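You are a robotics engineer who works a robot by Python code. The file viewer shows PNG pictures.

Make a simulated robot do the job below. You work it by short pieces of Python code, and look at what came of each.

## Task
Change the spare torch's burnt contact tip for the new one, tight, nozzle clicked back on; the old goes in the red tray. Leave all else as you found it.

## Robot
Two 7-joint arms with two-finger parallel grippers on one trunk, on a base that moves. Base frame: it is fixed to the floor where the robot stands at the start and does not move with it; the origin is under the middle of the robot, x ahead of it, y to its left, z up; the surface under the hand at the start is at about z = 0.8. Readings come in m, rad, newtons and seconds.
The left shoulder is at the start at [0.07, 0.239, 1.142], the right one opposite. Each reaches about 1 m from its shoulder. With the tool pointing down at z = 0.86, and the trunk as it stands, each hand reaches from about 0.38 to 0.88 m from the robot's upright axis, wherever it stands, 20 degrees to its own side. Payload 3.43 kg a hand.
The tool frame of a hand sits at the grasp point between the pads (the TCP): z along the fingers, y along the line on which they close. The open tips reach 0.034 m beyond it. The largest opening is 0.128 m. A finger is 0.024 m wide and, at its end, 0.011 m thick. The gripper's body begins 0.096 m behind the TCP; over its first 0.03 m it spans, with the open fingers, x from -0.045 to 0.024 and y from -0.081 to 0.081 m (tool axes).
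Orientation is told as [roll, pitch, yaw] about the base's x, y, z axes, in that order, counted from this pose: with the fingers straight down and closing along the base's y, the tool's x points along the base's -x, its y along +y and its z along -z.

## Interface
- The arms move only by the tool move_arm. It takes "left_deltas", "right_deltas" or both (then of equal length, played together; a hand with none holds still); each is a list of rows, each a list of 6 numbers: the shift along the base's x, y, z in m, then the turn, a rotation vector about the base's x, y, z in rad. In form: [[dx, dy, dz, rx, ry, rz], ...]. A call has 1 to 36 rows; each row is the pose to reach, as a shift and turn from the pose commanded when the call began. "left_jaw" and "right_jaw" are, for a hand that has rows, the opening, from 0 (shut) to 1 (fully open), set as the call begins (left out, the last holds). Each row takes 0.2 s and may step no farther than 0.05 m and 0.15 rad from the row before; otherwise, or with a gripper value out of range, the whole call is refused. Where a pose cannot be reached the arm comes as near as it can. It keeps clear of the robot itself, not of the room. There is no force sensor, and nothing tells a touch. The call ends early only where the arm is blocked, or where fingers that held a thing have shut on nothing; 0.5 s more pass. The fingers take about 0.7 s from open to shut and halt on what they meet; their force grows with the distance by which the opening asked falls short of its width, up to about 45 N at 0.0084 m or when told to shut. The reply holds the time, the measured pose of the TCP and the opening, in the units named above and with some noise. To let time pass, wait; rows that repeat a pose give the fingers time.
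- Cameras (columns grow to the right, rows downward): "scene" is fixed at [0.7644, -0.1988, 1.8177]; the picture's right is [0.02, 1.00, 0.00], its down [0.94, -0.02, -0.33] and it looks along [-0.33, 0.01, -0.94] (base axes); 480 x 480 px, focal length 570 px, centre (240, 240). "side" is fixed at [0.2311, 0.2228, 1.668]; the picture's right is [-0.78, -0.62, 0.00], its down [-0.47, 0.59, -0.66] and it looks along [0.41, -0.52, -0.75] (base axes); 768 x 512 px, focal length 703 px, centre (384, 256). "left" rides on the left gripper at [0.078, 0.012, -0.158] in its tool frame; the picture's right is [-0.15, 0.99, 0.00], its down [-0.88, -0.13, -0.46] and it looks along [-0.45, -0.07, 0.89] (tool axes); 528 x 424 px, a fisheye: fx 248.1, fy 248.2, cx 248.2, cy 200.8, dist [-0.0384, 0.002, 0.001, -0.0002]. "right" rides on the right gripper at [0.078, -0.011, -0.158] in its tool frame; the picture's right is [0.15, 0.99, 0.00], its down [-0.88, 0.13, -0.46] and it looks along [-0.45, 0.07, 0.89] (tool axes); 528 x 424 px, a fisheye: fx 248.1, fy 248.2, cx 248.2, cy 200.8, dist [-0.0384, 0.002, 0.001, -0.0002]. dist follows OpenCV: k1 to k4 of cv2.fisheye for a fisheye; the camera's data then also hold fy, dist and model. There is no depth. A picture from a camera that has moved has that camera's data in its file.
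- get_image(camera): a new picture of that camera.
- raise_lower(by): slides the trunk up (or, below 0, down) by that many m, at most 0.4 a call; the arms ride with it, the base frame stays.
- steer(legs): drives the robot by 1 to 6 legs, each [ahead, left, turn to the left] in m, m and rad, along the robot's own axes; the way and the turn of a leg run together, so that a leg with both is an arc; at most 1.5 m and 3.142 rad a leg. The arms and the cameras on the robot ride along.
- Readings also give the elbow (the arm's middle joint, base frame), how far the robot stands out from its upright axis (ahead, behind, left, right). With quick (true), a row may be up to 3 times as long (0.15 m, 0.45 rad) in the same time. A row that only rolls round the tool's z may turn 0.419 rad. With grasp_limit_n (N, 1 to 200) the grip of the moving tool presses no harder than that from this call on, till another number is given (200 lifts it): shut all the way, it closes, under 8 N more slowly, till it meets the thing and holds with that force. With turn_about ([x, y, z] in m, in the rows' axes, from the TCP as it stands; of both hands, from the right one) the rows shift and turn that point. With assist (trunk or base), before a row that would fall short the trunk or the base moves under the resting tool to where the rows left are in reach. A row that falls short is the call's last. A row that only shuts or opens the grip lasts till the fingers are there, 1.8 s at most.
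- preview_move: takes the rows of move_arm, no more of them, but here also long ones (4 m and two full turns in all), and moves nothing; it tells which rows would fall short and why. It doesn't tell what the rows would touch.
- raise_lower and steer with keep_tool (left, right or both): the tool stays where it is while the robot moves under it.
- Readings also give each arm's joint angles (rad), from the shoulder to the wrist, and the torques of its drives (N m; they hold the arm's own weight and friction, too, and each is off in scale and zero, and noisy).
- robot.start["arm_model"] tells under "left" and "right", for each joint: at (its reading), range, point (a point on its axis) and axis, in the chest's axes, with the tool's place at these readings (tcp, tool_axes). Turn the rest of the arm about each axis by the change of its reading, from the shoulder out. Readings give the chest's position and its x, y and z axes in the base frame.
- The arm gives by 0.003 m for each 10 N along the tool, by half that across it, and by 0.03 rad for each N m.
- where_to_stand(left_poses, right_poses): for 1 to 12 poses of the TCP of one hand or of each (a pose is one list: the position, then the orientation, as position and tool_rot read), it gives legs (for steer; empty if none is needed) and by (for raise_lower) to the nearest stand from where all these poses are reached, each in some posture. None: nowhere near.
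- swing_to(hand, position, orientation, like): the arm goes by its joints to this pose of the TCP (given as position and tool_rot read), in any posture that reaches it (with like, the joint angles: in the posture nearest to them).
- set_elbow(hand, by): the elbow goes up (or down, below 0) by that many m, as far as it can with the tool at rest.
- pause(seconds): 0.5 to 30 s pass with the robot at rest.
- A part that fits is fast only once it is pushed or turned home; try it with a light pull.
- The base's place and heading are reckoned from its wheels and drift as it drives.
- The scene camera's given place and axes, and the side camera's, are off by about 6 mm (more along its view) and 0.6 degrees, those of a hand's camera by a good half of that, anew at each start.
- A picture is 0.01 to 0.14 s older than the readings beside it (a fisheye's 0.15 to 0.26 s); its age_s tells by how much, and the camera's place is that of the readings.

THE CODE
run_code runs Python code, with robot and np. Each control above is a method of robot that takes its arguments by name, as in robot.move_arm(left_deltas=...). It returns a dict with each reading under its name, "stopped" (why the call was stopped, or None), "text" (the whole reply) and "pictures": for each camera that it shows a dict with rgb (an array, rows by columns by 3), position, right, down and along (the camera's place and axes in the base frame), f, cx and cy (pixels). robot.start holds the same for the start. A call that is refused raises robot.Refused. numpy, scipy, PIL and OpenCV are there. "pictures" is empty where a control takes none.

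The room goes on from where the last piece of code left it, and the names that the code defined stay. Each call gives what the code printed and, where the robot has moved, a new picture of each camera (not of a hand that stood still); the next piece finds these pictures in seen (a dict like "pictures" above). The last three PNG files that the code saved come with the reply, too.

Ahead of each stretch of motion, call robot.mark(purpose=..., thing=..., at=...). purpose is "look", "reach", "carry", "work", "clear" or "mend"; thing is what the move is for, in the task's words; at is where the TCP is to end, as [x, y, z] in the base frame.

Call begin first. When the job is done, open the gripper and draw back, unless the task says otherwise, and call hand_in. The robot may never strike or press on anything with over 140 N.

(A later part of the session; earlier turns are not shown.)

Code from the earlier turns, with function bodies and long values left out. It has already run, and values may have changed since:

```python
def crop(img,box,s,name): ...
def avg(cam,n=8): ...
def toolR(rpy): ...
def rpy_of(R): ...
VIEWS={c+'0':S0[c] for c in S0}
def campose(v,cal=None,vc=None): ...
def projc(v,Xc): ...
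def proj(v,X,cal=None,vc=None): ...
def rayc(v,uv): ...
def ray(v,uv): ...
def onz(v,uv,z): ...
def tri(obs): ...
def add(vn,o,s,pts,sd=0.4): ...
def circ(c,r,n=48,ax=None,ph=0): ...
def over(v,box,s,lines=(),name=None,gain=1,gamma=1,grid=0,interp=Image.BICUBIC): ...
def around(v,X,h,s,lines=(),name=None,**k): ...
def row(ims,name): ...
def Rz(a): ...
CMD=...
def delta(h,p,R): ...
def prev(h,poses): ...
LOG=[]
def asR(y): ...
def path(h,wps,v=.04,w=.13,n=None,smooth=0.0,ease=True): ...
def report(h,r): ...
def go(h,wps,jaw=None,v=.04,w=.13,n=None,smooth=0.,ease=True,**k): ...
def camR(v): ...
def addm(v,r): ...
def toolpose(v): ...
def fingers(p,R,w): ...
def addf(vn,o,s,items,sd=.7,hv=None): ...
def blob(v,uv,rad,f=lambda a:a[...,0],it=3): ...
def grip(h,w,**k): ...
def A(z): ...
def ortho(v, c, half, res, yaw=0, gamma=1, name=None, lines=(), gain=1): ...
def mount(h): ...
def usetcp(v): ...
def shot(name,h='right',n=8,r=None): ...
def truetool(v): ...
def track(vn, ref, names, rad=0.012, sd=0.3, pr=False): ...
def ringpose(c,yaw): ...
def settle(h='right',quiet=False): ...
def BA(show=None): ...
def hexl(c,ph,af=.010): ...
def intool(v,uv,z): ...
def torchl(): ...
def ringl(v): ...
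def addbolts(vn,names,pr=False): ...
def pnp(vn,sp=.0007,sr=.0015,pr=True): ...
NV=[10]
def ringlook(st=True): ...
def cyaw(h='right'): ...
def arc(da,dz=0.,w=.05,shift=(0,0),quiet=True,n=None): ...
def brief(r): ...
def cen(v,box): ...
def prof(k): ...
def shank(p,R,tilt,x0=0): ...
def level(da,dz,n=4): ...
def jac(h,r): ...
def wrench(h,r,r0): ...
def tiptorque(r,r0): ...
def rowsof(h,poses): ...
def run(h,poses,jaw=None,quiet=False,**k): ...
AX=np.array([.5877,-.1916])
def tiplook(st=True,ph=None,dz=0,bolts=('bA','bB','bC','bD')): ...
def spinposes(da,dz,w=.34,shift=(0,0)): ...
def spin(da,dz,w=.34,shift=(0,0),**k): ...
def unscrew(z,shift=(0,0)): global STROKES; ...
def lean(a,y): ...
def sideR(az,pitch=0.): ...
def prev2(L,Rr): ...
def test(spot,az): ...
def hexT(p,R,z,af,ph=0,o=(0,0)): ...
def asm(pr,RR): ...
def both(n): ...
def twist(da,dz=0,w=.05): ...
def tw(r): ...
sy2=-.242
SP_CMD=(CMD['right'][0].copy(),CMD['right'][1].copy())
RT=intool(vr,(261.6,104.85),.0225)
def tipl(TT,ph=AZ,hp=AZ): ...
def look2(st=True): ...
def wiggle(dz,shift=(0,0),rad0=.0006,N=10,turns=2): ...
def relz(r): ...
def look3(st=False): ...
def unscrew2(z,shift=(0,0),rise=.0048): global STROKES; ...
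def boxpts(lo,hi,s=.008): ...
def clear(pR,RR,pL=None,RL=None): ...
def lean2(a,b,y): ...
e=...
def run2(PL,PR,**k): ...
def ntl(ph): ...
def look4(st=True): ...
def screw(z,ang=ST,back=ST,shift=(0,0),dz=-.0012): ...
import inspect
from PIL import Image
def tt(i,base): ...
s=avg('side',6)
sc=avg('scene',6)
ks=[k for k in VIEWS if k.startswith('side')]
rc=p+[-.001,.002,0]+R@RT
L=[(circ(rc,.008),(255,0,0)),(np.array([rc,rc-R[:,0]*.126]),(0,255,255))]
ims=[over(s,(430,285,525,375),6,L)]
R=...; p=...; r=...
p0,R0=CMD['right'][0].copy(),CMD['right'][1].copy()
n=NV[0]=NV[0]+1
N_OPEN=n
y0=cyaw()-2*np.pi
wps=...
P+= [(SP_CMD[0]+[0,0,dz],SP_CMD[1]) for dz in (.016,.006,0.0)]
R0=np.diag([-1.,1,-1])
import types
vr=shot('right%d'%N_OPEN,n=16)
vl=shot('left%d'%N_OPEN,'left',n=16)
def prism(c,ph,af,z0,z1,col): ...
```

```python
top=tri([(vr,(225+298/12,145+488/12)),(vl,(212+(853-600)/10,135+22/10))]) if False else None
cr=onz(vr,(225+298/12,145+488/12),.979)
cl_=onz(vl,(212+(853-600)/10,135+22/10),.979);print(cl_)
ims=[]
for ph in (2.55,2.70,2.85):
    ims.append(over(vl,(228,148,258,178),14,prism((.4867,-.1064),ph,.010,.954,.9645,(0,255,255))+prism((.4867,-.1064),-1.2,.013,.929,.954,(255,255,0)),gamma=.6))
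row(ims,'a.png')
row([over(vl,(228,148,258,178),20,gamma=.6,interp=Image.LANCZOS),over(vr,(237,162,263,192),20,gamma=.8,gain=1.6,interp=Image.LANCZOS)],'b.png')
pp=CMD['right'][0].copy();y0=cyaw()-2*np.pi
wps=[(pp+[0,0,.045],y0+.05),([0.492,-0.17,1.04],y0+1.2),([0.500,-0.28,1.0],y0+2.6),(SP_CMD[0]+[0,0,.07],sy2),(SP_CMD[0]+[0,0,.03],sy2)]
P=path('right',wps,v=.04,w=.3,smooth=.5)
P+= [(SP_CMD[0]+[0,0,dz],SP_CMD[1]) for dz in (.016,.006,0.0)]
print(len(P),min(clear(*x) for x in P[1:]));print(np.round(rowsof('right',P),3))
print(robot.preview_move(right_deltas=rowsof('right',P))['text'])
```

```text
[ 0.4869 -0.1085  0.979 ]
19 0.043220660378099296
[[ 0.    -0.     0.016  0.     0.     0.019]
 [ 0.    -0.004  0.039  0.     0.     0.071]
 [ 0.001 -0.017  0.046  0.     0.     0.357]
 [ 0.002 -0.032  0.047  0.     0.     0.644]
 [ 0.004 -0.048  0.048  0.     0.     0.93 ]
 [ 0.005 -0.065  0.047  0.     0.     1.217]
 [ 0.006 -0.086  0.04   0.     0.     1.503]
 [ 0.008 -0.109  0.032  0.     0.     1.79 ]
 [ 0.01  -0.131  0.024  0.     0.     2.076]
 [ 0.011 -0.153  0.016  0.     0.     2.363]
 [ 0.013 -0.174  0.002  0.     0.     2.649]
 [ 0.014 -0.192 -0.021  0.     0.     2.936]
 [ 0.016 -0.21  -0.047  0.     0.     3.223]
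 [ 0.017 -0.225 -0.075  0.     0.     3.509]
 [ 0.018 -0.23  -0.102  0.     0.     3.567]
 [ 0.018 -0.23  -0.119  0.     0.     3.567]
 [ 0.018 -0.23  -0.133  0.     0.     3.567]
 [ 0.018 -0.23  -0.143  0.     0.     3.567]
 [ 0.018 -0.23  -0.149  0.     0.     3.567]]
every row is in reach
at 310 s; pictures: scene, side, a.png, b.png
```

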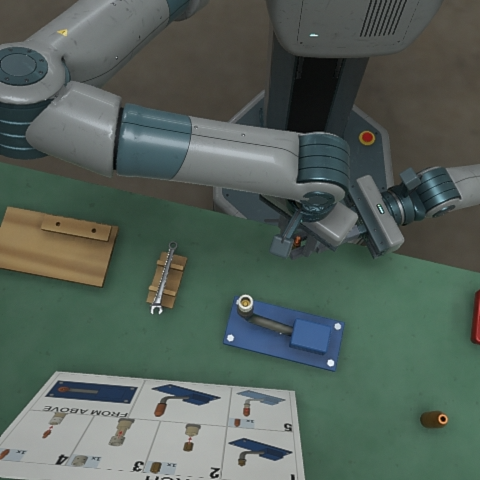

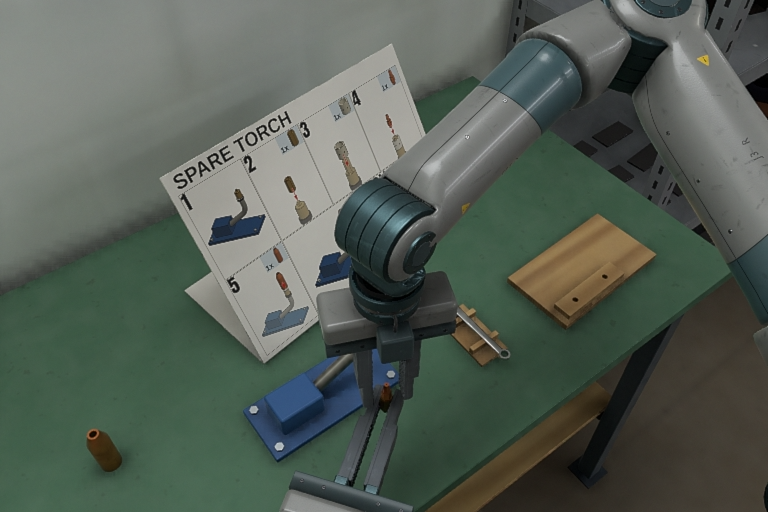

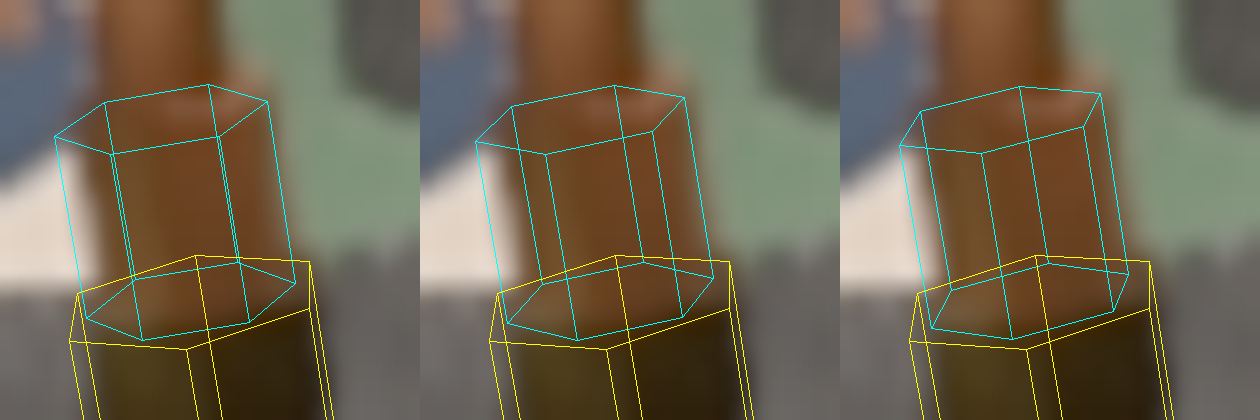

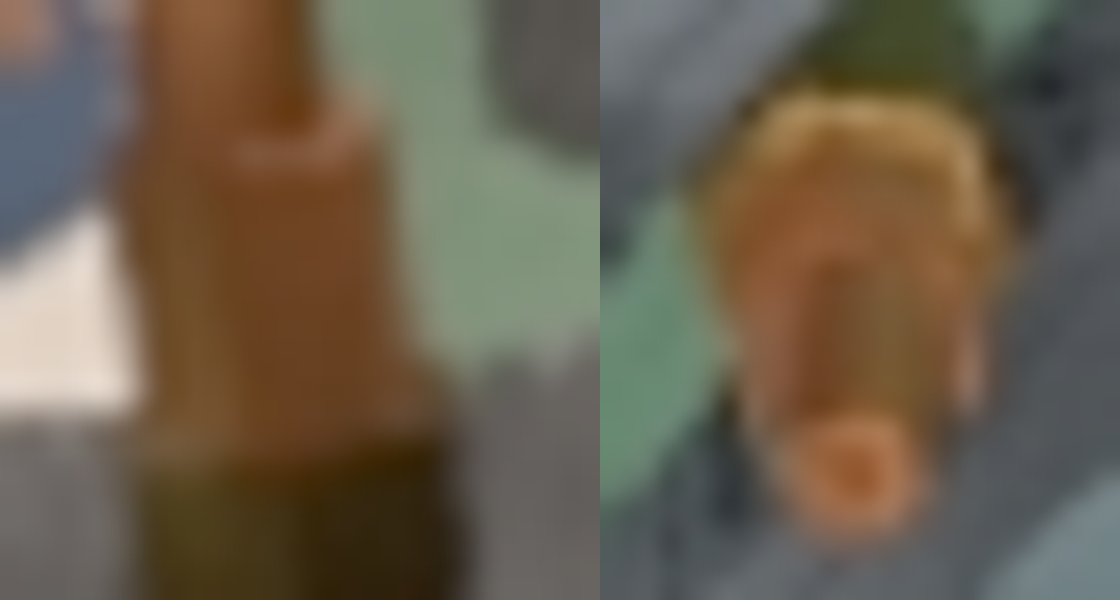

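```python
robot.mark(purpose='reach',thing='spanner',at=[float(x) for x in SP_CMD[0]])
r=run('right',P)
e=np.array(r['right_position'])-SP_CMD[0];print(e)
if not r['stopped'] and np.abs(e).max()<.005:
    r=grip('right',0.0,grasp_limit_n=200)
n=NV[0]=NV[0]+1;vr=shot('right%d'%n);s=VIEWS['side%d'%n]=avg('side',3)
row([over(vr,(237,79,287,129),12,ringl(vr)[:2],gamma=.7),over(s,(430,285,525,375),6)],'a.png')
```

```text
Traceback (most recent call last):
  File "code103", line 2, in <module>
    r=run('right',P)
  File "code43", line 14, in run
    r=robot.move_arm(**a,**k);CMD[h]=[np.array(poses[-1][0],float),poses[-1][1].copy()]
Refused: row 3 steps farther than a row can; nothing moved
at 310 s; pictures: scene, side
```

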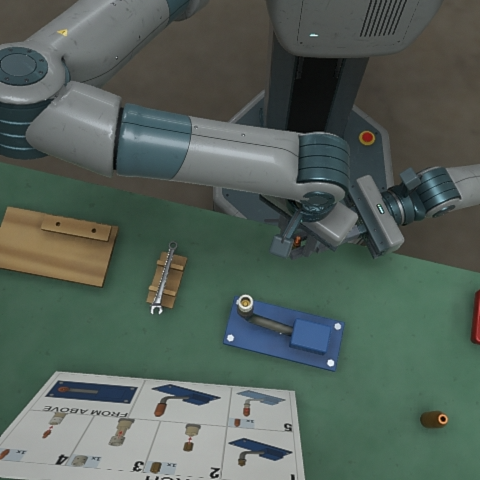

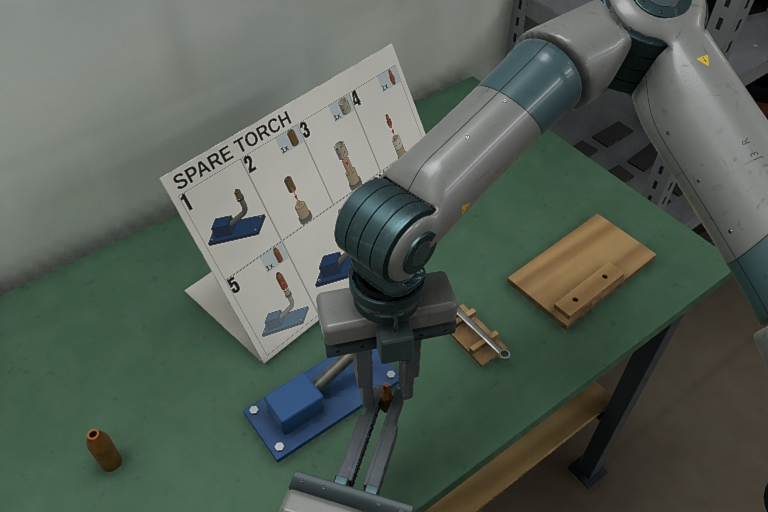

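```python
wps=[(pp+[0,0,.045],y0+.2),([0.492,-0.17,1.04],y0+1.2),([0.500,-0.28,1.0],y0+2.45),(SP_CMD[0]+[0,0,.06],sy2-.12),(SP_CMD[0]+[0,0,.03],sy2)]
P=path('right',wps,v=.04,w=.145,smooth=1.)
P+= [(SP_CMD[0]+[0,0,dz],SP_CMD[1]) for dz in (.016,.006,0.0)]
print(len(P),np.round([x[0] for x in P[:4]],3))
robot.mark(purpose='reach',thing='spanner',at=[float(x) for x in SP_CMD[0]])
r=run('right',P)
e=np.array(r['right_position'])-SP_CMD[0];print(e)
if not r['stopped'] and np.abs(e).max()<.005:
    r=grip('right',0.0,grasp_limit_n=200)
n=NV[0]=NV[0]+1;vr=shot('right%d'%n);s=VIEWS['side%d'%n]=avg('side',3)
row([over(vr,(237,79,287,129),12,ringl(vr)[:2],gamma=.7),over(s,(430,285,525,375),6)],'a.png')
```

```text
30 [[ 0.487 -0.109  1.002]
 [ 0.488 -0.111  1.02 ]
 [ 0.488 -0.116  1.032]
 [ 0.489 -0.124  1.036]]
right t 316.7 stop None pos [0.5042, -0.3357, 0.8424] rot [0.003, 0.005, -0.245] err mm [-0.9  2.4  0.2] mrad [ 4.  4. -3.] w 0.0333 
   q [1.522, 1.084, -1.689, 2.094, -1.67, 1.44, -1.876] tau [22.8, -0.47, 9.59, 1.45, -0.1, 0.04, -0.01] chest [0.004, -0.0013, 1.1424]
[-0.0009  0.0024  0.0002]
right t 317.3 stop None pos [0.5041, -0.3361, 0.8423] rot [-0.005, 0.004, -0.246] err mm [-1.   2.   0.1] mrad [-4.  5. -4.] w 0.0098 
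   q [1.524, 1.08, -1.691, 2.096, -1.672, 1.445, -1.873] tau [22.69, -0.56, 9.13, 1.2, -0.21, 0.05, -0.01] chest [0.004, -0.0013, 1.1424]
at 317 s; pictures: scene, right, left, side, a.png
```

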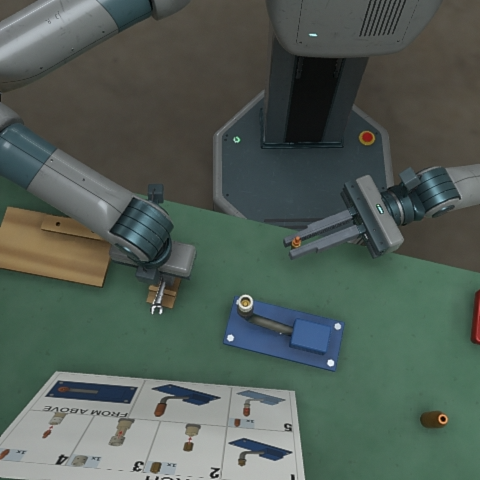

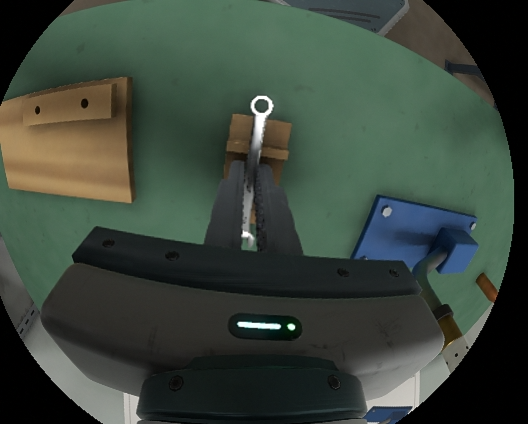

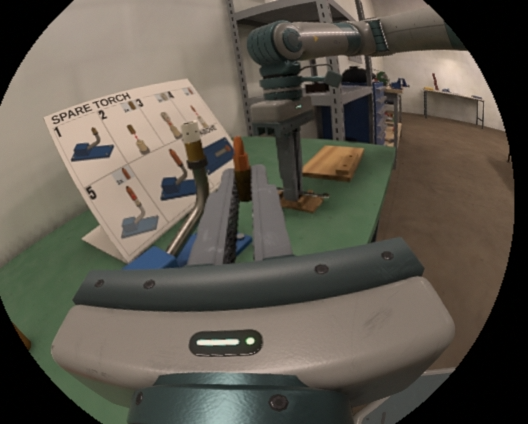

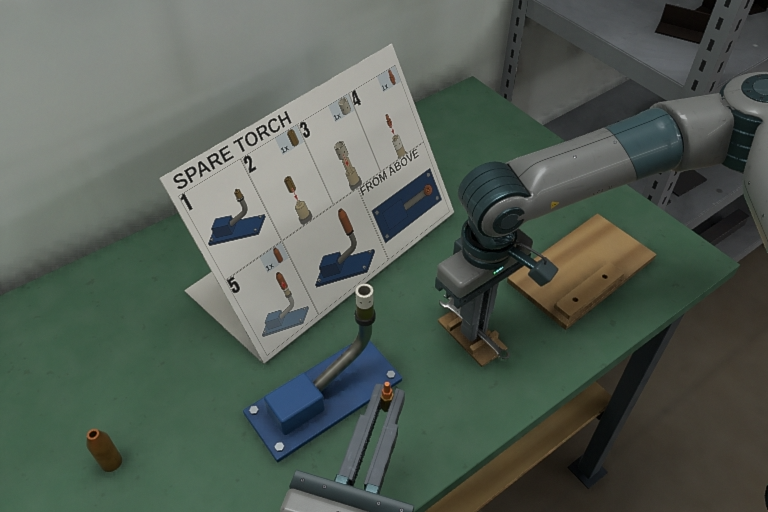

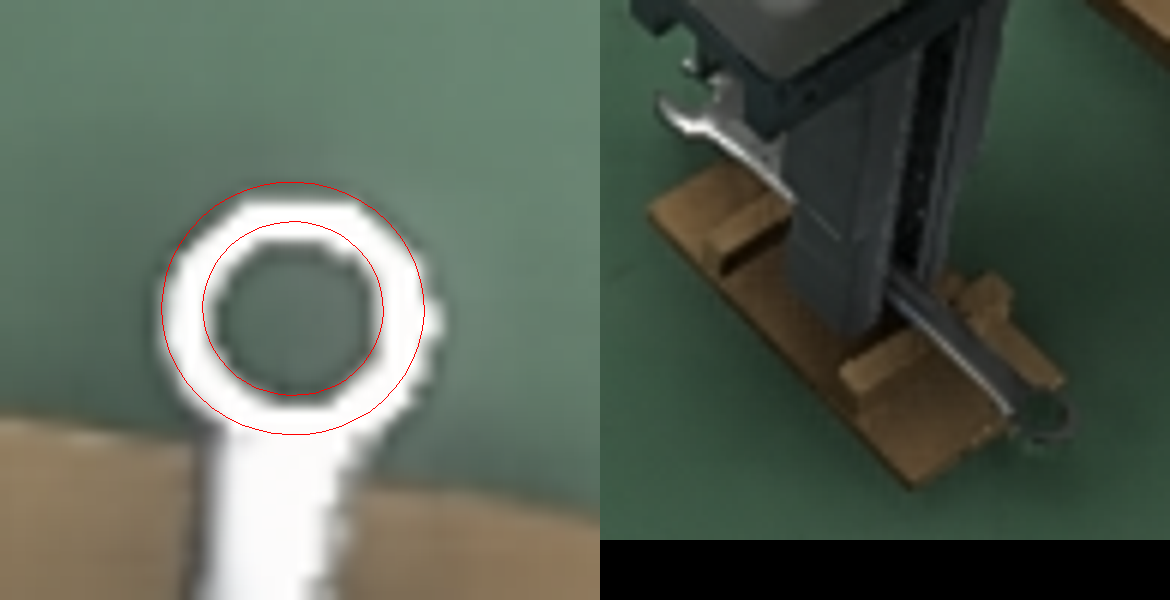

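```python
pt,Rt=truetool(vr);o,d=ray(vr,(237+297/12,79+322/12));o=Rt.T@(o-pt);d=Rt.T@d
RT=o+d*(.0225-o[2])/d[2];print(RT)
SPY=2.72-2*np.pi/3;C=np.array([.4878,-.1082])
pe,Re=ringpose([*C,.991],SPY)
robot.mark(purpose='carry',thing='spanner',at=[float(x) for x in pe])
wps=[(SP_CMD[0]+[0,0,.05],sy2),ringpose([.452,-.295,.985],-.15),ringpose([.465,-.24,1.02],0.0),ringpose([.484,-.125,1.015],.5),ringpose([*C,1.003],SPY),(pe,Re)]
P=path('right',wps,v=.04,w=.10,smooth=.6)
for p_,R_ in P:
    pts=np.array([p_+R_@(RT+[-t,0,.007]) for t in np.linspace(0,.135,28)])
    dd=np.hypot(np.maximum(np.linalg.norm(pts[:,:2]-AX,axis=1)-.011,0),np.maximum(pts[:,2]-.98,0));print(round(dd.min(),3),end=' ')
r=run('right',P)
def look5(st=True):
    if st: settle(quiet=True)
    brief(LAST);n=NV[0]=NV[0]+1
    vl=shot('left%d'%n,'left');vr=shot('right%d'%n);s=VIEWS['side%d'%n]=avg('side',3);print('L',LAST['left_position'],LAST['left_gripper_width'],n)
    row([over(vr,(242,86,282,126),12,ringl(vr)[:1],gamma=.6),over(vl,(215,115,270,185),9,gamma=.6),over(s,(368,368,408,412),11,gamma=.6)],'a.png');return vr,vl,s
vr,vl,s=look5()
```

```text
[0.0616 0.     0.0225]
0.151 0.149 0.14 0.127 0.112 0.084 0.054 0.034 0.031 0.041 0.064 0.087 0.105 0.112 0.115 right t 321.4 stop None pos [0.5369, -0.0689, 1.0137] rot [0.004, 0.001, 0.621] err mm [-0.9  3.2  0.2] mrad [ 3.  3. -5.] w 0.0098 
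   q [1.763, 0.456, -1.517, 1.895, -1.365, 1.642, -2.311] tau [29.2, -0.51, 9.27, -0.44, -0.2, -0.23, -0.14] chest [0.0049, -0.0004, 1.1425]
yaw 0.626 ring err [-1.2  3.2 -0.1] tcp err(tool) [-0.9  3.   0.2] mrad [ 3.  3. -5.] w 0.0098 tau [29.96, -0.81, 9.61, -0.5, -0.13, -0.08, -0.08]
L [0.4794, -0.0894, 0.9379] 0.0122 63
at 322 s; pictures: scene, right, left, side, a.png
```

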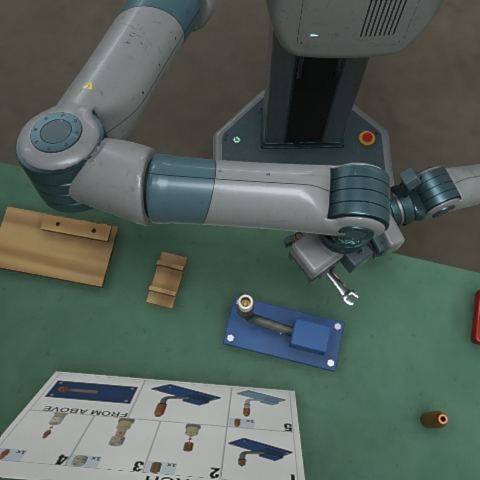

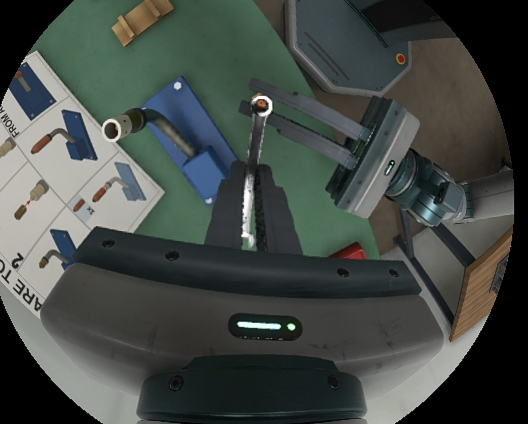

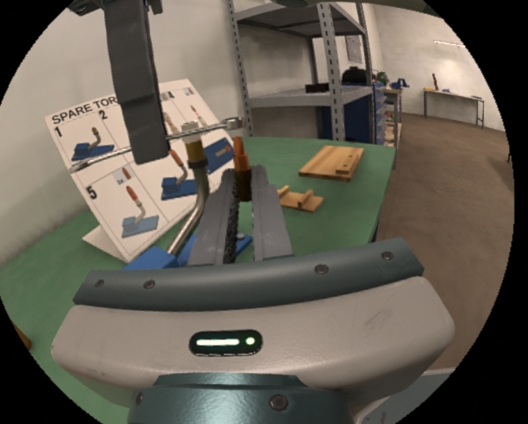

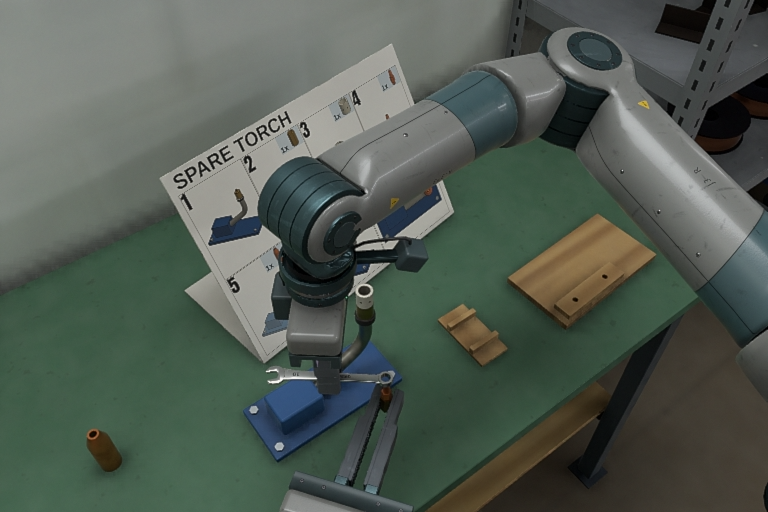

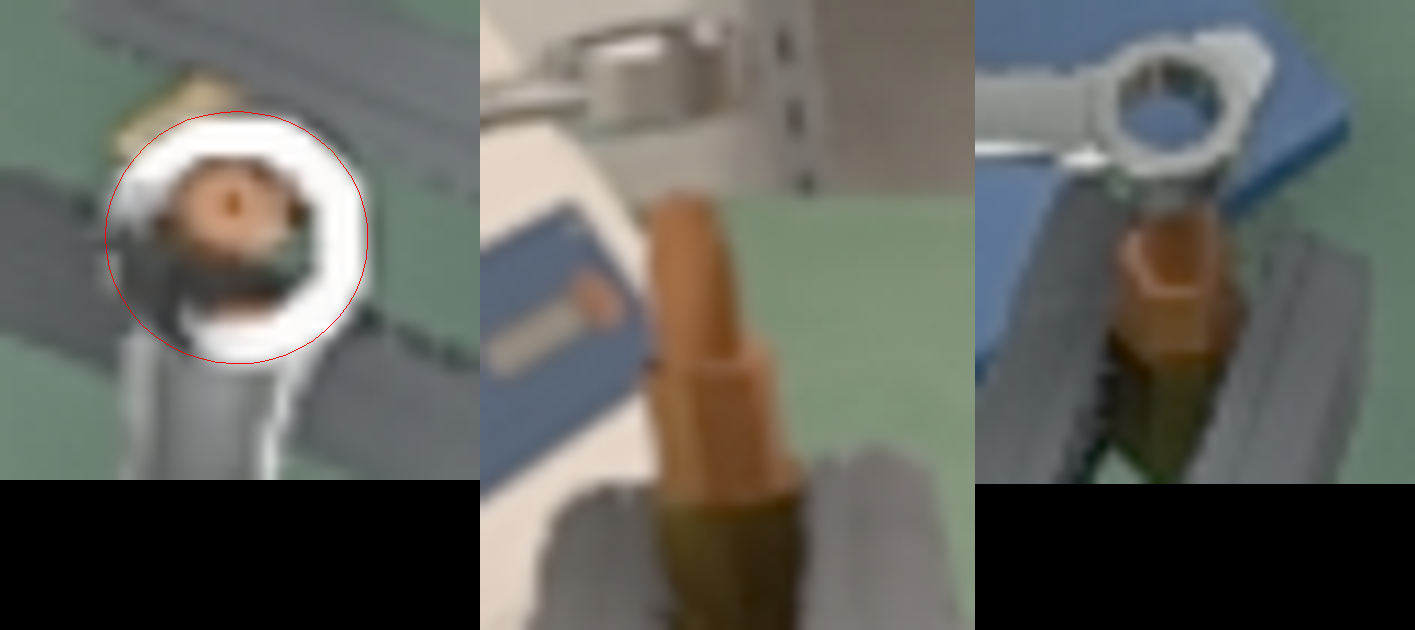

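```python
tp=intool(vr,(242+234/12,86+203/12),.0345);rc_=intool(vr,(242+238/12,86+239/12),.0225)
pt,Rt=truetool(vr);off=Rt@(tp-rc_);print(tp,rc_,off)
RING_M=np.array(LAST['right_position'])+toolR(LAST['right_tool_rot'])@RT+off;print('target measured ring',RING_M)
cc=CMD['right'][0]+CMD['right'][1]@RT
tgt=RING_M[:2]-[-.0009,.0018]
print(cc,tgt)
robot.mark(purpose='carry',thing='spanner',at=[float(x) for x in ringpose([*tgt,.9725],SPY)[0]])
r=run('right',[ringpose([*(cc[:2]+(tgt-cc[:2])*k),z],SPY) for k,z in((.7,.987),(1,.981),(1,.976),(1,.9725))],quiet=True)
vr,vl,s=look5();print(np.array(LAST['right_position'])+toolR(LAST['right_tool_rot'])@RT-RING_M)
```

```text
[0.0629 0.0002 0.0345] [0.0616 0.0001 0.0225] [-0.0012 -0.0007 -0.012 ]
target measured ring [ 0.4854 -0.1056  0.9789]
[ 0.4878 -0.1082  0.991 ] [ 0.4863 -0.1074]
yaw 0.626 ring err [-1.4  2.9  0.7] tcp err(tool) [-0.6  2.8 -0.6] mrad [ 3.  3. -5.] w 0.0098 tau [29.9, -0.6, 9.82, -0.27, -0.11, -0.11, -0.1]
L [0.4794, -0.0895, 0.9379] 0.0122 64
[-0.0005  0.0011 -0.0057]
at 324 s; pictures: scene, right, left, side, a.png
```

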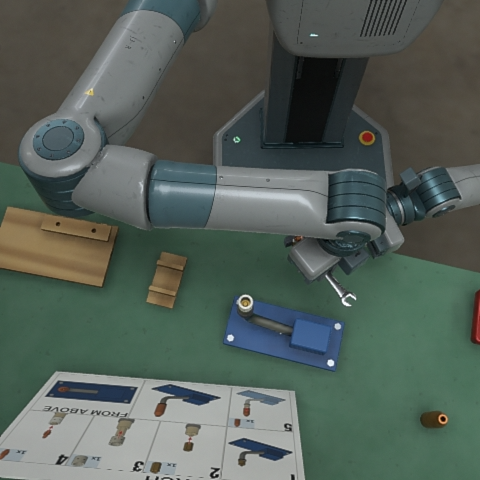

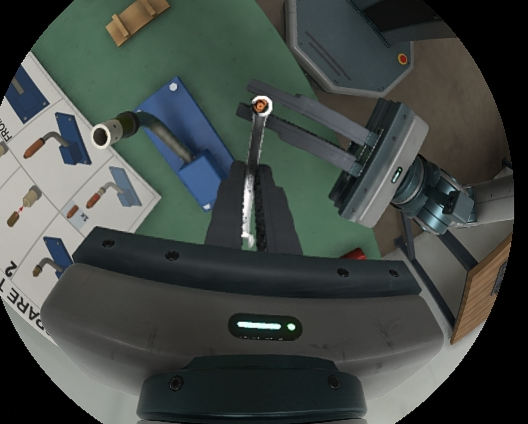

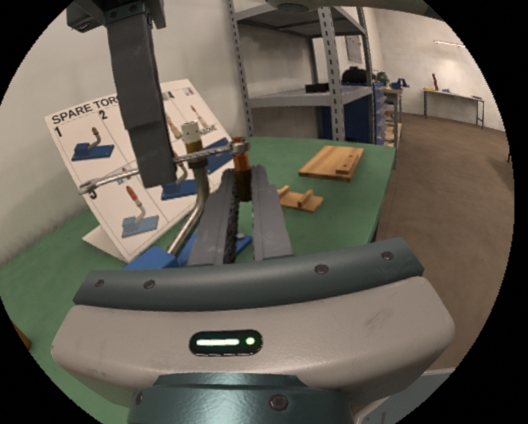

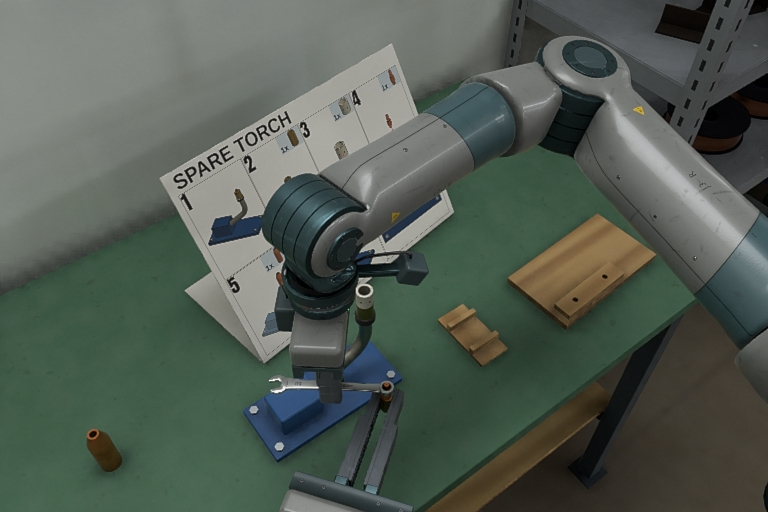

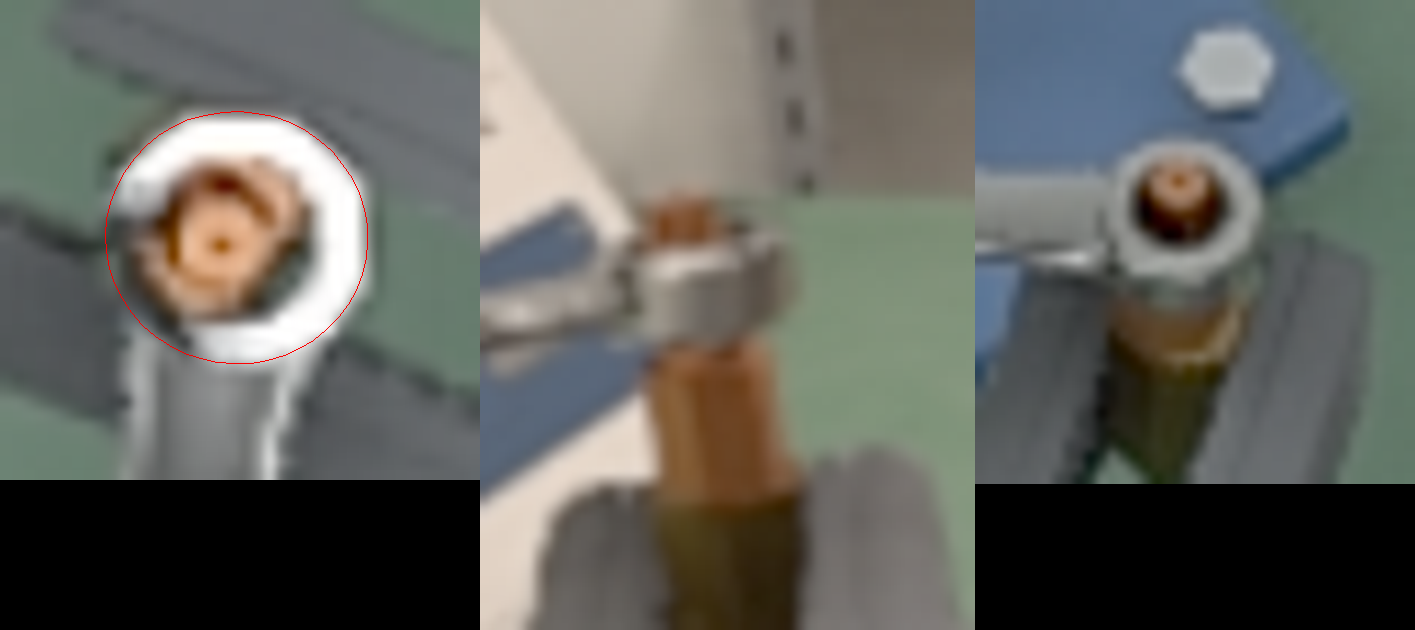

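```python
tp=intool(vr,(242+221/12,86+245/12),.0175);rc_=intool(vr,(242+238/12,86+239/12),.0225)
pt,Rt=truetool(vr);off=Rt@(tp-rc_);print(off)
BASE=[VIEWS['right63']['r'],VIEWS['right64']['r'],LOG[-1][3],LOG[-2][3]]
robot.mark(purpose='work',thing='spanner on new contact tip',at=[float(x) for x in CMD['right'][0]+[off[0],off[1],-.011]])
e,er,r=arc(0,-.0015,shift=off[:2],n=2);BASE.append(r)
e,er,r=wiggle(-.004);tiptorque(r,BASE)
vr,vl,s=look5(False)
```

```text
[ 0.0008 -0.001   0.005 ]
yaw 0.626 ring err [-2.5  2.   1.7] tcp err(tool) [ 0.8  2.7 -1.6] mrad [ 3.  3. -5.] w 0.0098 tau [29.54, -0.76, 9.8, -0.24, -0.17, -0.25, -0.11]
yaw 0.626 ring err [-1.6  1.9  1. ] tcp err(tool) [ 0.2  2.1 -1.1] mrad [ 5.  1. -6.] w 0.0098 tau [29.47, -1.11, 9.69, -0.41, -0.03, 0.26, -0.1]
   F tool [-1.   0.5 -1. ] Mz 0.01  tip torque 0.04
yaw 0.626 ring err [-1.6  1.9  1. ] tcp err(tool) [ 0.2  2.1 -1.1] mrad [ 5.  1. -6.] w 0.0098 tau [29.47, -1.11, 9.69, -0.41, -0.03, 0.26, -0.1]
L [0.4793, -0.0898, 0.9379] 0.0122 65
at 327 s; pictures: scene, right, left, side, a.png
```

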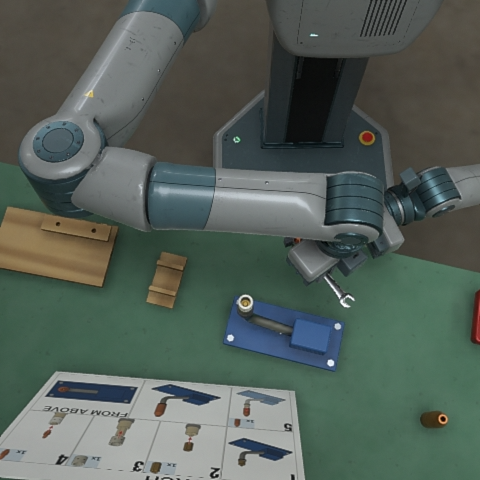

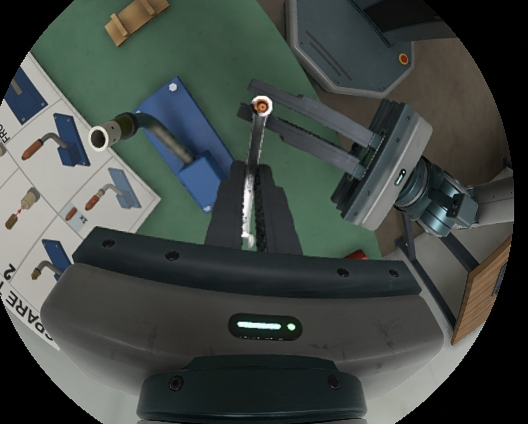

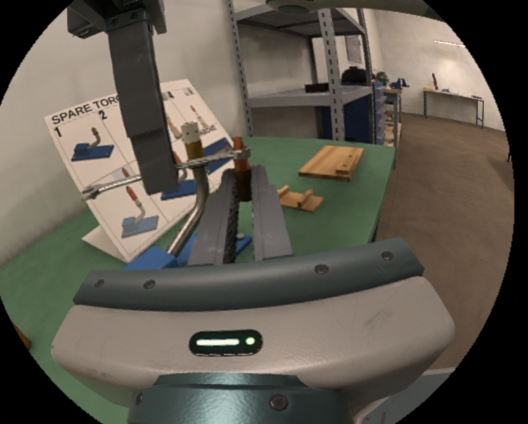

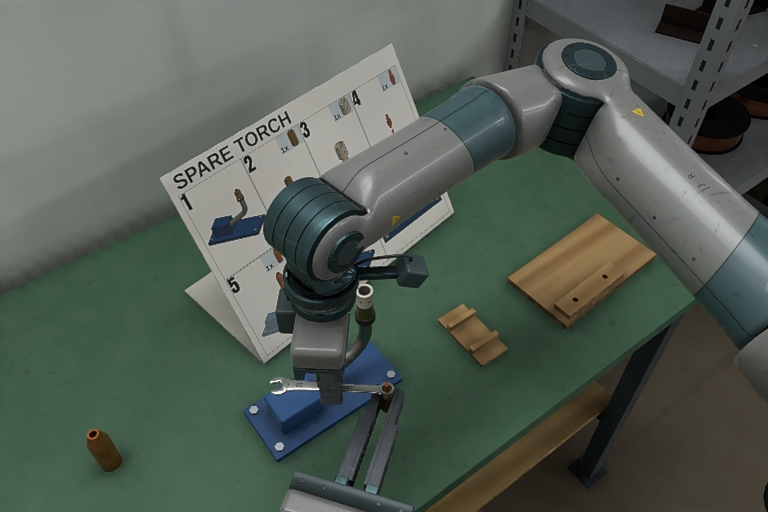

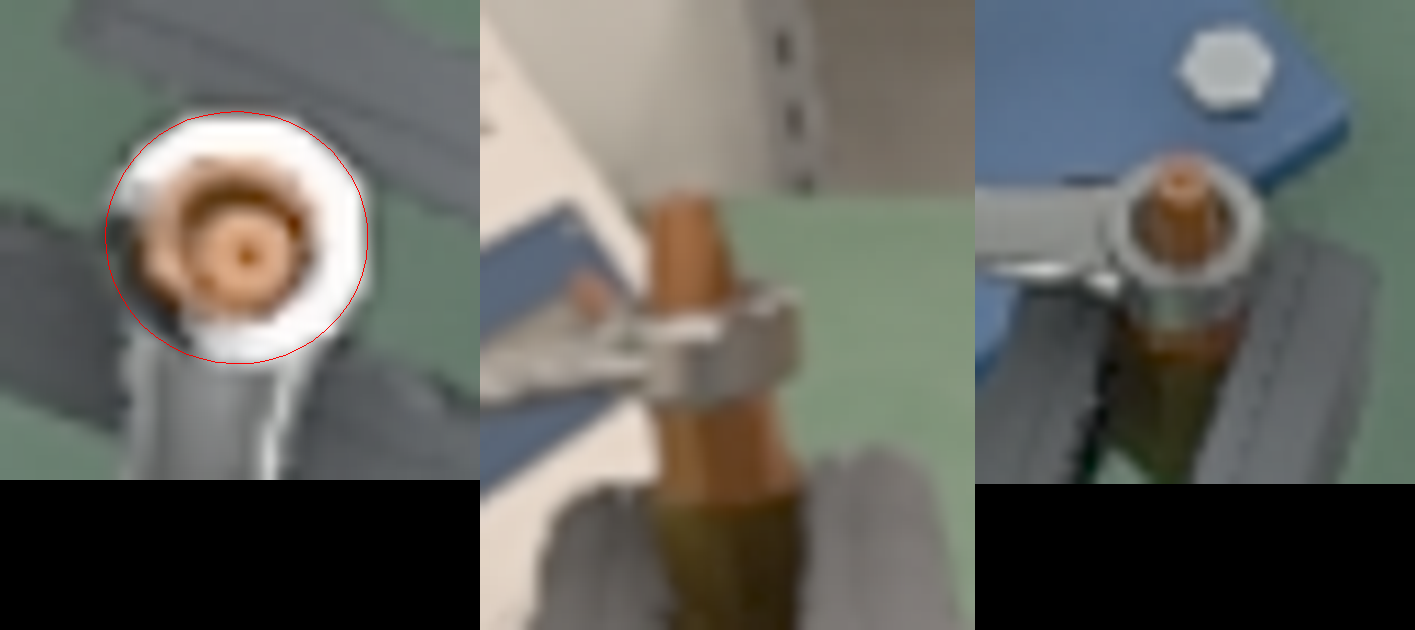

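```python
e,er,r=arc(0,-.0048,n=3);tiptorque(r,BASE)
vr,vl,s=look5(False)
```

```text
yaw 0.626 ring err [-1.3  2.3 -0.9] tcp err(tool) [-0.3  2.2  0.8] mrad [ 5.  2. -6.] w 0.0098 tau [29.65, -0.46, 9.21, -0.32, -0.25, -0.08, -0.14]
   F tool [ 0.2 -0.5  0.7] Mz 0.05  tip torque 0.02
yaw 0.626 ring err [-1.3  2.3 -0.9] tcp err(tool) [-0.3  2.2  0.8] mrad [ 5.  2. -6.] w 0.0098 tau [29.65, -0.46, 9.21, -0.32, -0.25, -0.08, -0.14]
L [0.4796, -0.0896, 0.9379] 0.0122 66
at 328 s; pictures: scene, right, left, side, a.png
```

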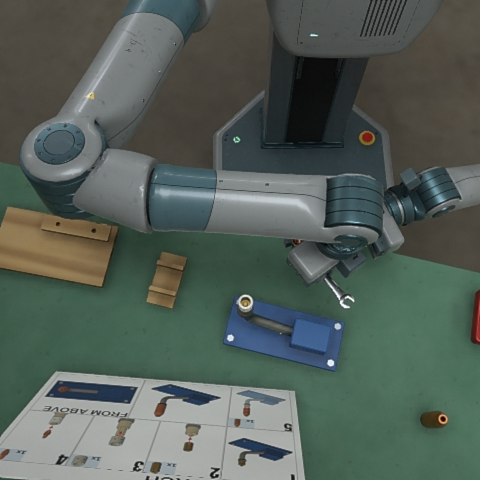

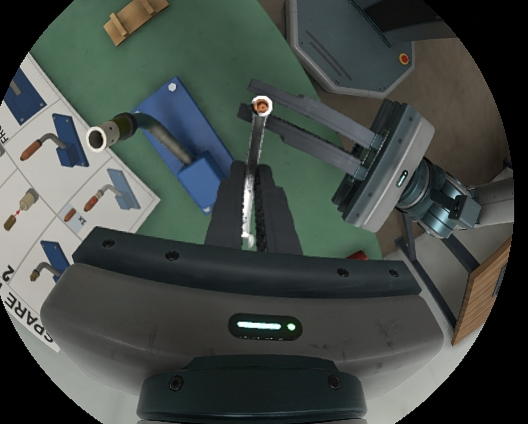

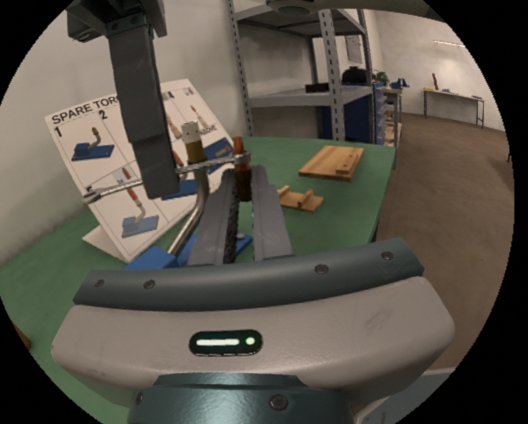

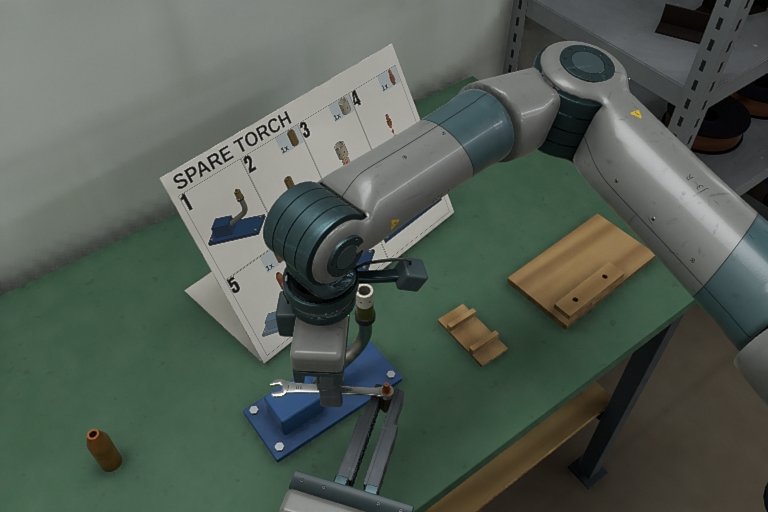

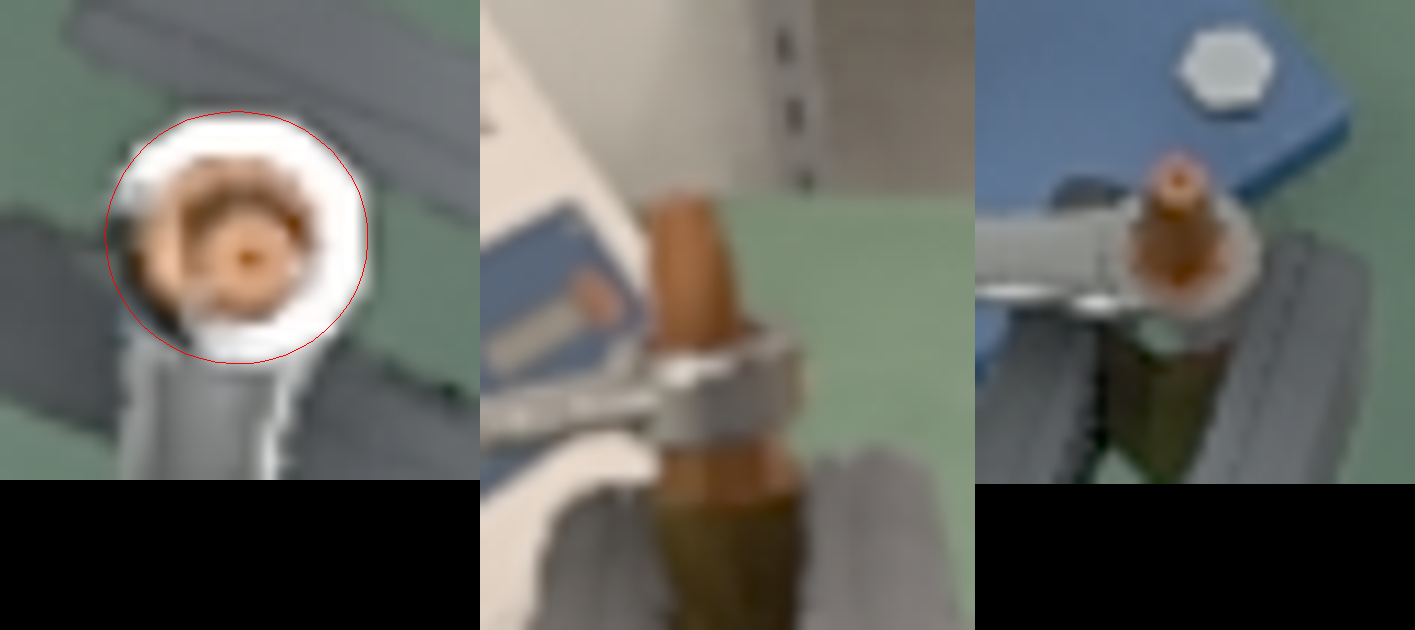

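```python
BASE.append(LAST)
robot.mark(purpose='work',thing='new contact tip, with the spanner',at=[float(x) for x in ringpose(CMD['right'][0]+CMD['right'][1]@RT,SPY-.45)[0]])
TT=[]
for i in range(9):
    e,er,r=arc(-.12 if i==0 else -.06,w=.06);T=tiptorque(r,BASE);TT.append((cyaw(),T));print('    left',r['left_gripper_width'],r['left_position'])
    if abs(T)>.70 or r['left_gripper_width']>.0127 or r['stopped']: break
vr,vl,s=look5(False)
```

```text
yaw 0.506 ring err [-0.4  2.7  0.9] tcp err(tool) [-1.   3.1 -0.8] mrad [2. 3. 9.] w 0.0098 tau [30.89, -0.26, 9.46, -1.05, -0.35, -0.01, 0.16]
   F tool [-1.3 -0.5 -1.1] Mz -0.26  tip torque -0.29
    left 0.0122 [0.4796, -0.0899, 0.9379]
yaw 0.446 ring err [-1.1  1.2  0.2] tcp err(tool) [0.3 2.1 0.2] mrad [-2.  6.  9.] w 0.0098 tau [31.0, -0.15, 9.87, -0.78, -0.52, -0.07, 0.17]
   F tool [-0.2 -0.4 -1.4] Mz -0.27  tip torque -0.29
    left 0.0122 [0.4799, -0.0898, 0.9389]
yaw 0.386 ring err [-1.2  2.4  0.8] tcp err(tool) [ 0.1  3.1 -0.6] mrad [-1.  4.  8.] w 0.0098 tau [30.35, -0.63, 9.99, -1.07, -0.54, 0.19, 0.26]
   F tool [-1.7  0.5 -1.8] Mz -0.36  tip torque -0.33
    left 0.0122 [0.48, -0.0899, 0.9389]
yaw 0.326 ring err [-1.7  2.7  0.5] tcp err(tool) [ 0.7  3.6 -0.3] mrad [-2.  3.  7.] w 0.0098 tau [30.14, 0.06, 9.97, -0.95, -0.53, 0.37, 0.25]
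   F tool [-0.4 -0.8 -1.8] Mz -0.35  tip torque -0.40
    left 0.0122 [0.4798, -0.0901, 0.9389]
yaw 0.266 ring err [-1.1  1.3  1.1] tcp err(tool) [ 0.7  2.1 -1. ] mrad [ 1.  1. 10.] w 0.0098 tau [31.1, -0.35, 9.4, -0.98, -0.67, 0.22, 0.34]
   F tool [-1.   0.3 -1.1] Mz -0.44  tip torque -0.43
    left 0.0123 [0.4796, -0.09, 0.9388]
yaw 0.206 ring err [-2.2  2.2  0.9] tcp err(tool) [ 1.5  3.  -0.6] mrad [-0.  5.  7.] w 0.0098 tau [31.73, -0.09, 9.75, -1.12, -0.65, 0.54, 0.28]
   F tool [-1.1 -0.3 -2.9] Mz -0.38  tip torque -0.40
    left 0.0123 [0.4799, -0.0902, 0.9392]
yaw 0.146 ring err [-1.2  1.2 -0.4] tcp err(tool) [0.9 2.1 0.8] mrad [ 0.  6. 13.] w 0.0098 tau [30.44, 0.05, 10.2, -1.26, -0.6, 0.09, 0.41]
   F tool [-1.1 -0.2 -2. ] Mz -0.51  tip torque -0.52
    left 0.0122 [0.4799, -0.0898, 0.939]
yaw 0.086 ring err [-1.   1.2  0.7] tcp err(tool) [ 0.8  1.9 -0.5] mrad [ 3.  4. 11.] w 0.0098 tau [30.68, -0.12, 9.57, -0.88, -0.65, 0.07, 0.36]
   F tool [-0.3 -0.1 -0.8] Mz -0.46  tip torque -0.47
    left 0.0125 [0.4798, -0.09, 0.9389]
yaw 0.026 ring err [-0.4  2.2  0.3] tcp err(tool) [ 0.2  2.8 -0.1] mrad [-3.  3.  7.] w 0.0098 tau [30.1, -1.07, 9.36, -0.2, -0.3, 0.1, 0.35]
   F tool [ 1.3  1.4 -0.2] Mz -0.45  tip torque -0.36
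    left 0.0127 [0.4794, -0.0897, 0.939]
yaw 0.026 ring err [-0.4  2.2  0.3] tcp err(tool) [ 0.2  2.8 -0.1] mrad [-3.  3.  7.] w 0.0098 tau [30.1, -1.07, 9.36, -0.2, -0.3, 0.1, 0.35]
L [0.4794, -0.0897, 0.939] 0.0127 67
at 335 s; pictures: scene, right, left, side, a.png
```

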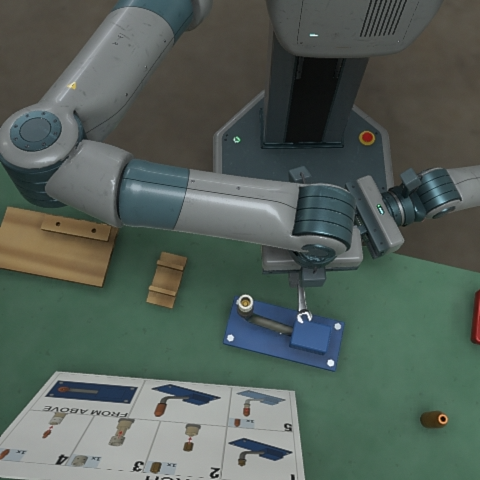

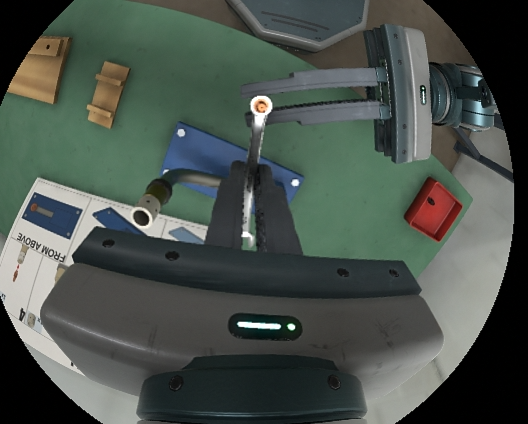

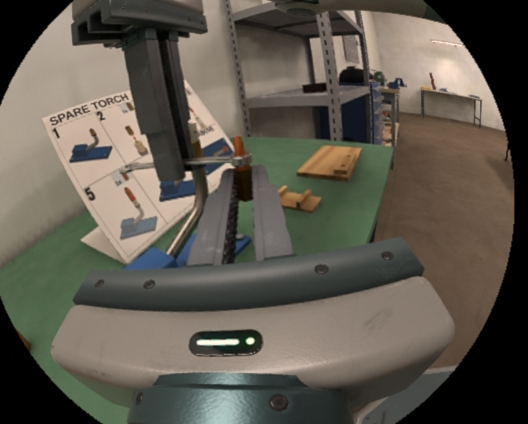

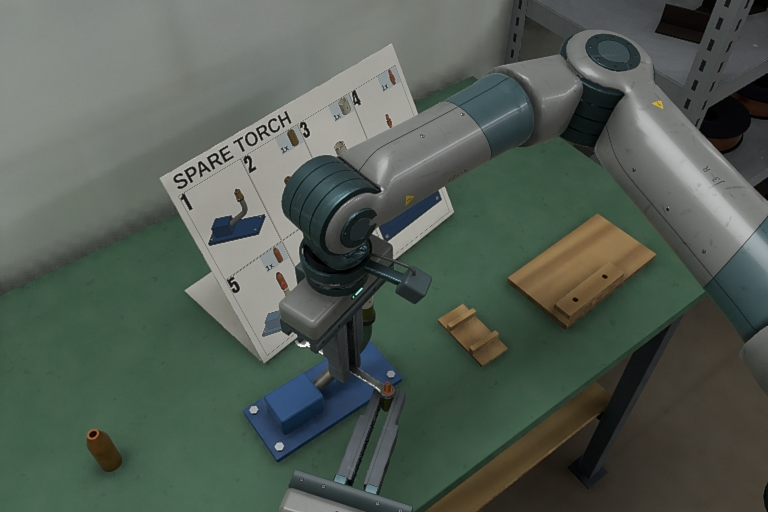

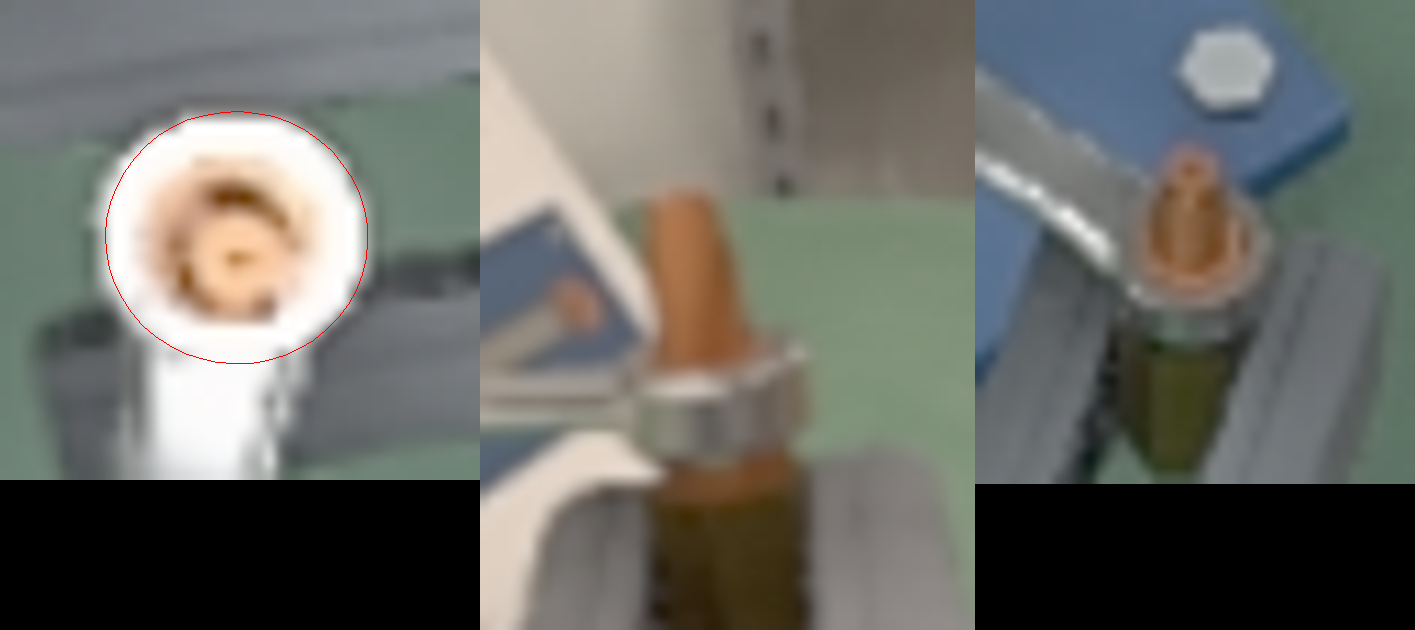

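```python
vl=shot('left68','left',n=32);s=VIEWS['side68']=avg('side',16);NV[0]=68
import matplotlib
def enh(v,box,sc_,lo=None):
    a=v['rgbf'][box[1]:box[3],box[0]:box[2]].astype(np.float32)
    a=np.clip((a/lo)**.8,0,1)*255
    return Image.fromarray(a.astype(np.uint8)).resize(((box[2]-box[0])*sc_,(box[3]-box[1])*sc_),Image.LANCZOS)
row([enh(VIEWS[k],(229,148,257,204),14,lo=np.array([90,60,50])) for k in('left%d'%N_OPEN,'left63','left68')],'a.png')
row([enh(VIEWS[k],(374,378,400,414),16,lo=np.array([120,100,90])) for k in('side62','side66','side68')],'b.png')
```

```text
Traceback (most recent call last):
  File "code110", line 2, in <module>
    import matplotlib
ModuleNotFoundError: No module named 'matplotlib'
at 335 s; pictures: none, as the robot has not moved
```

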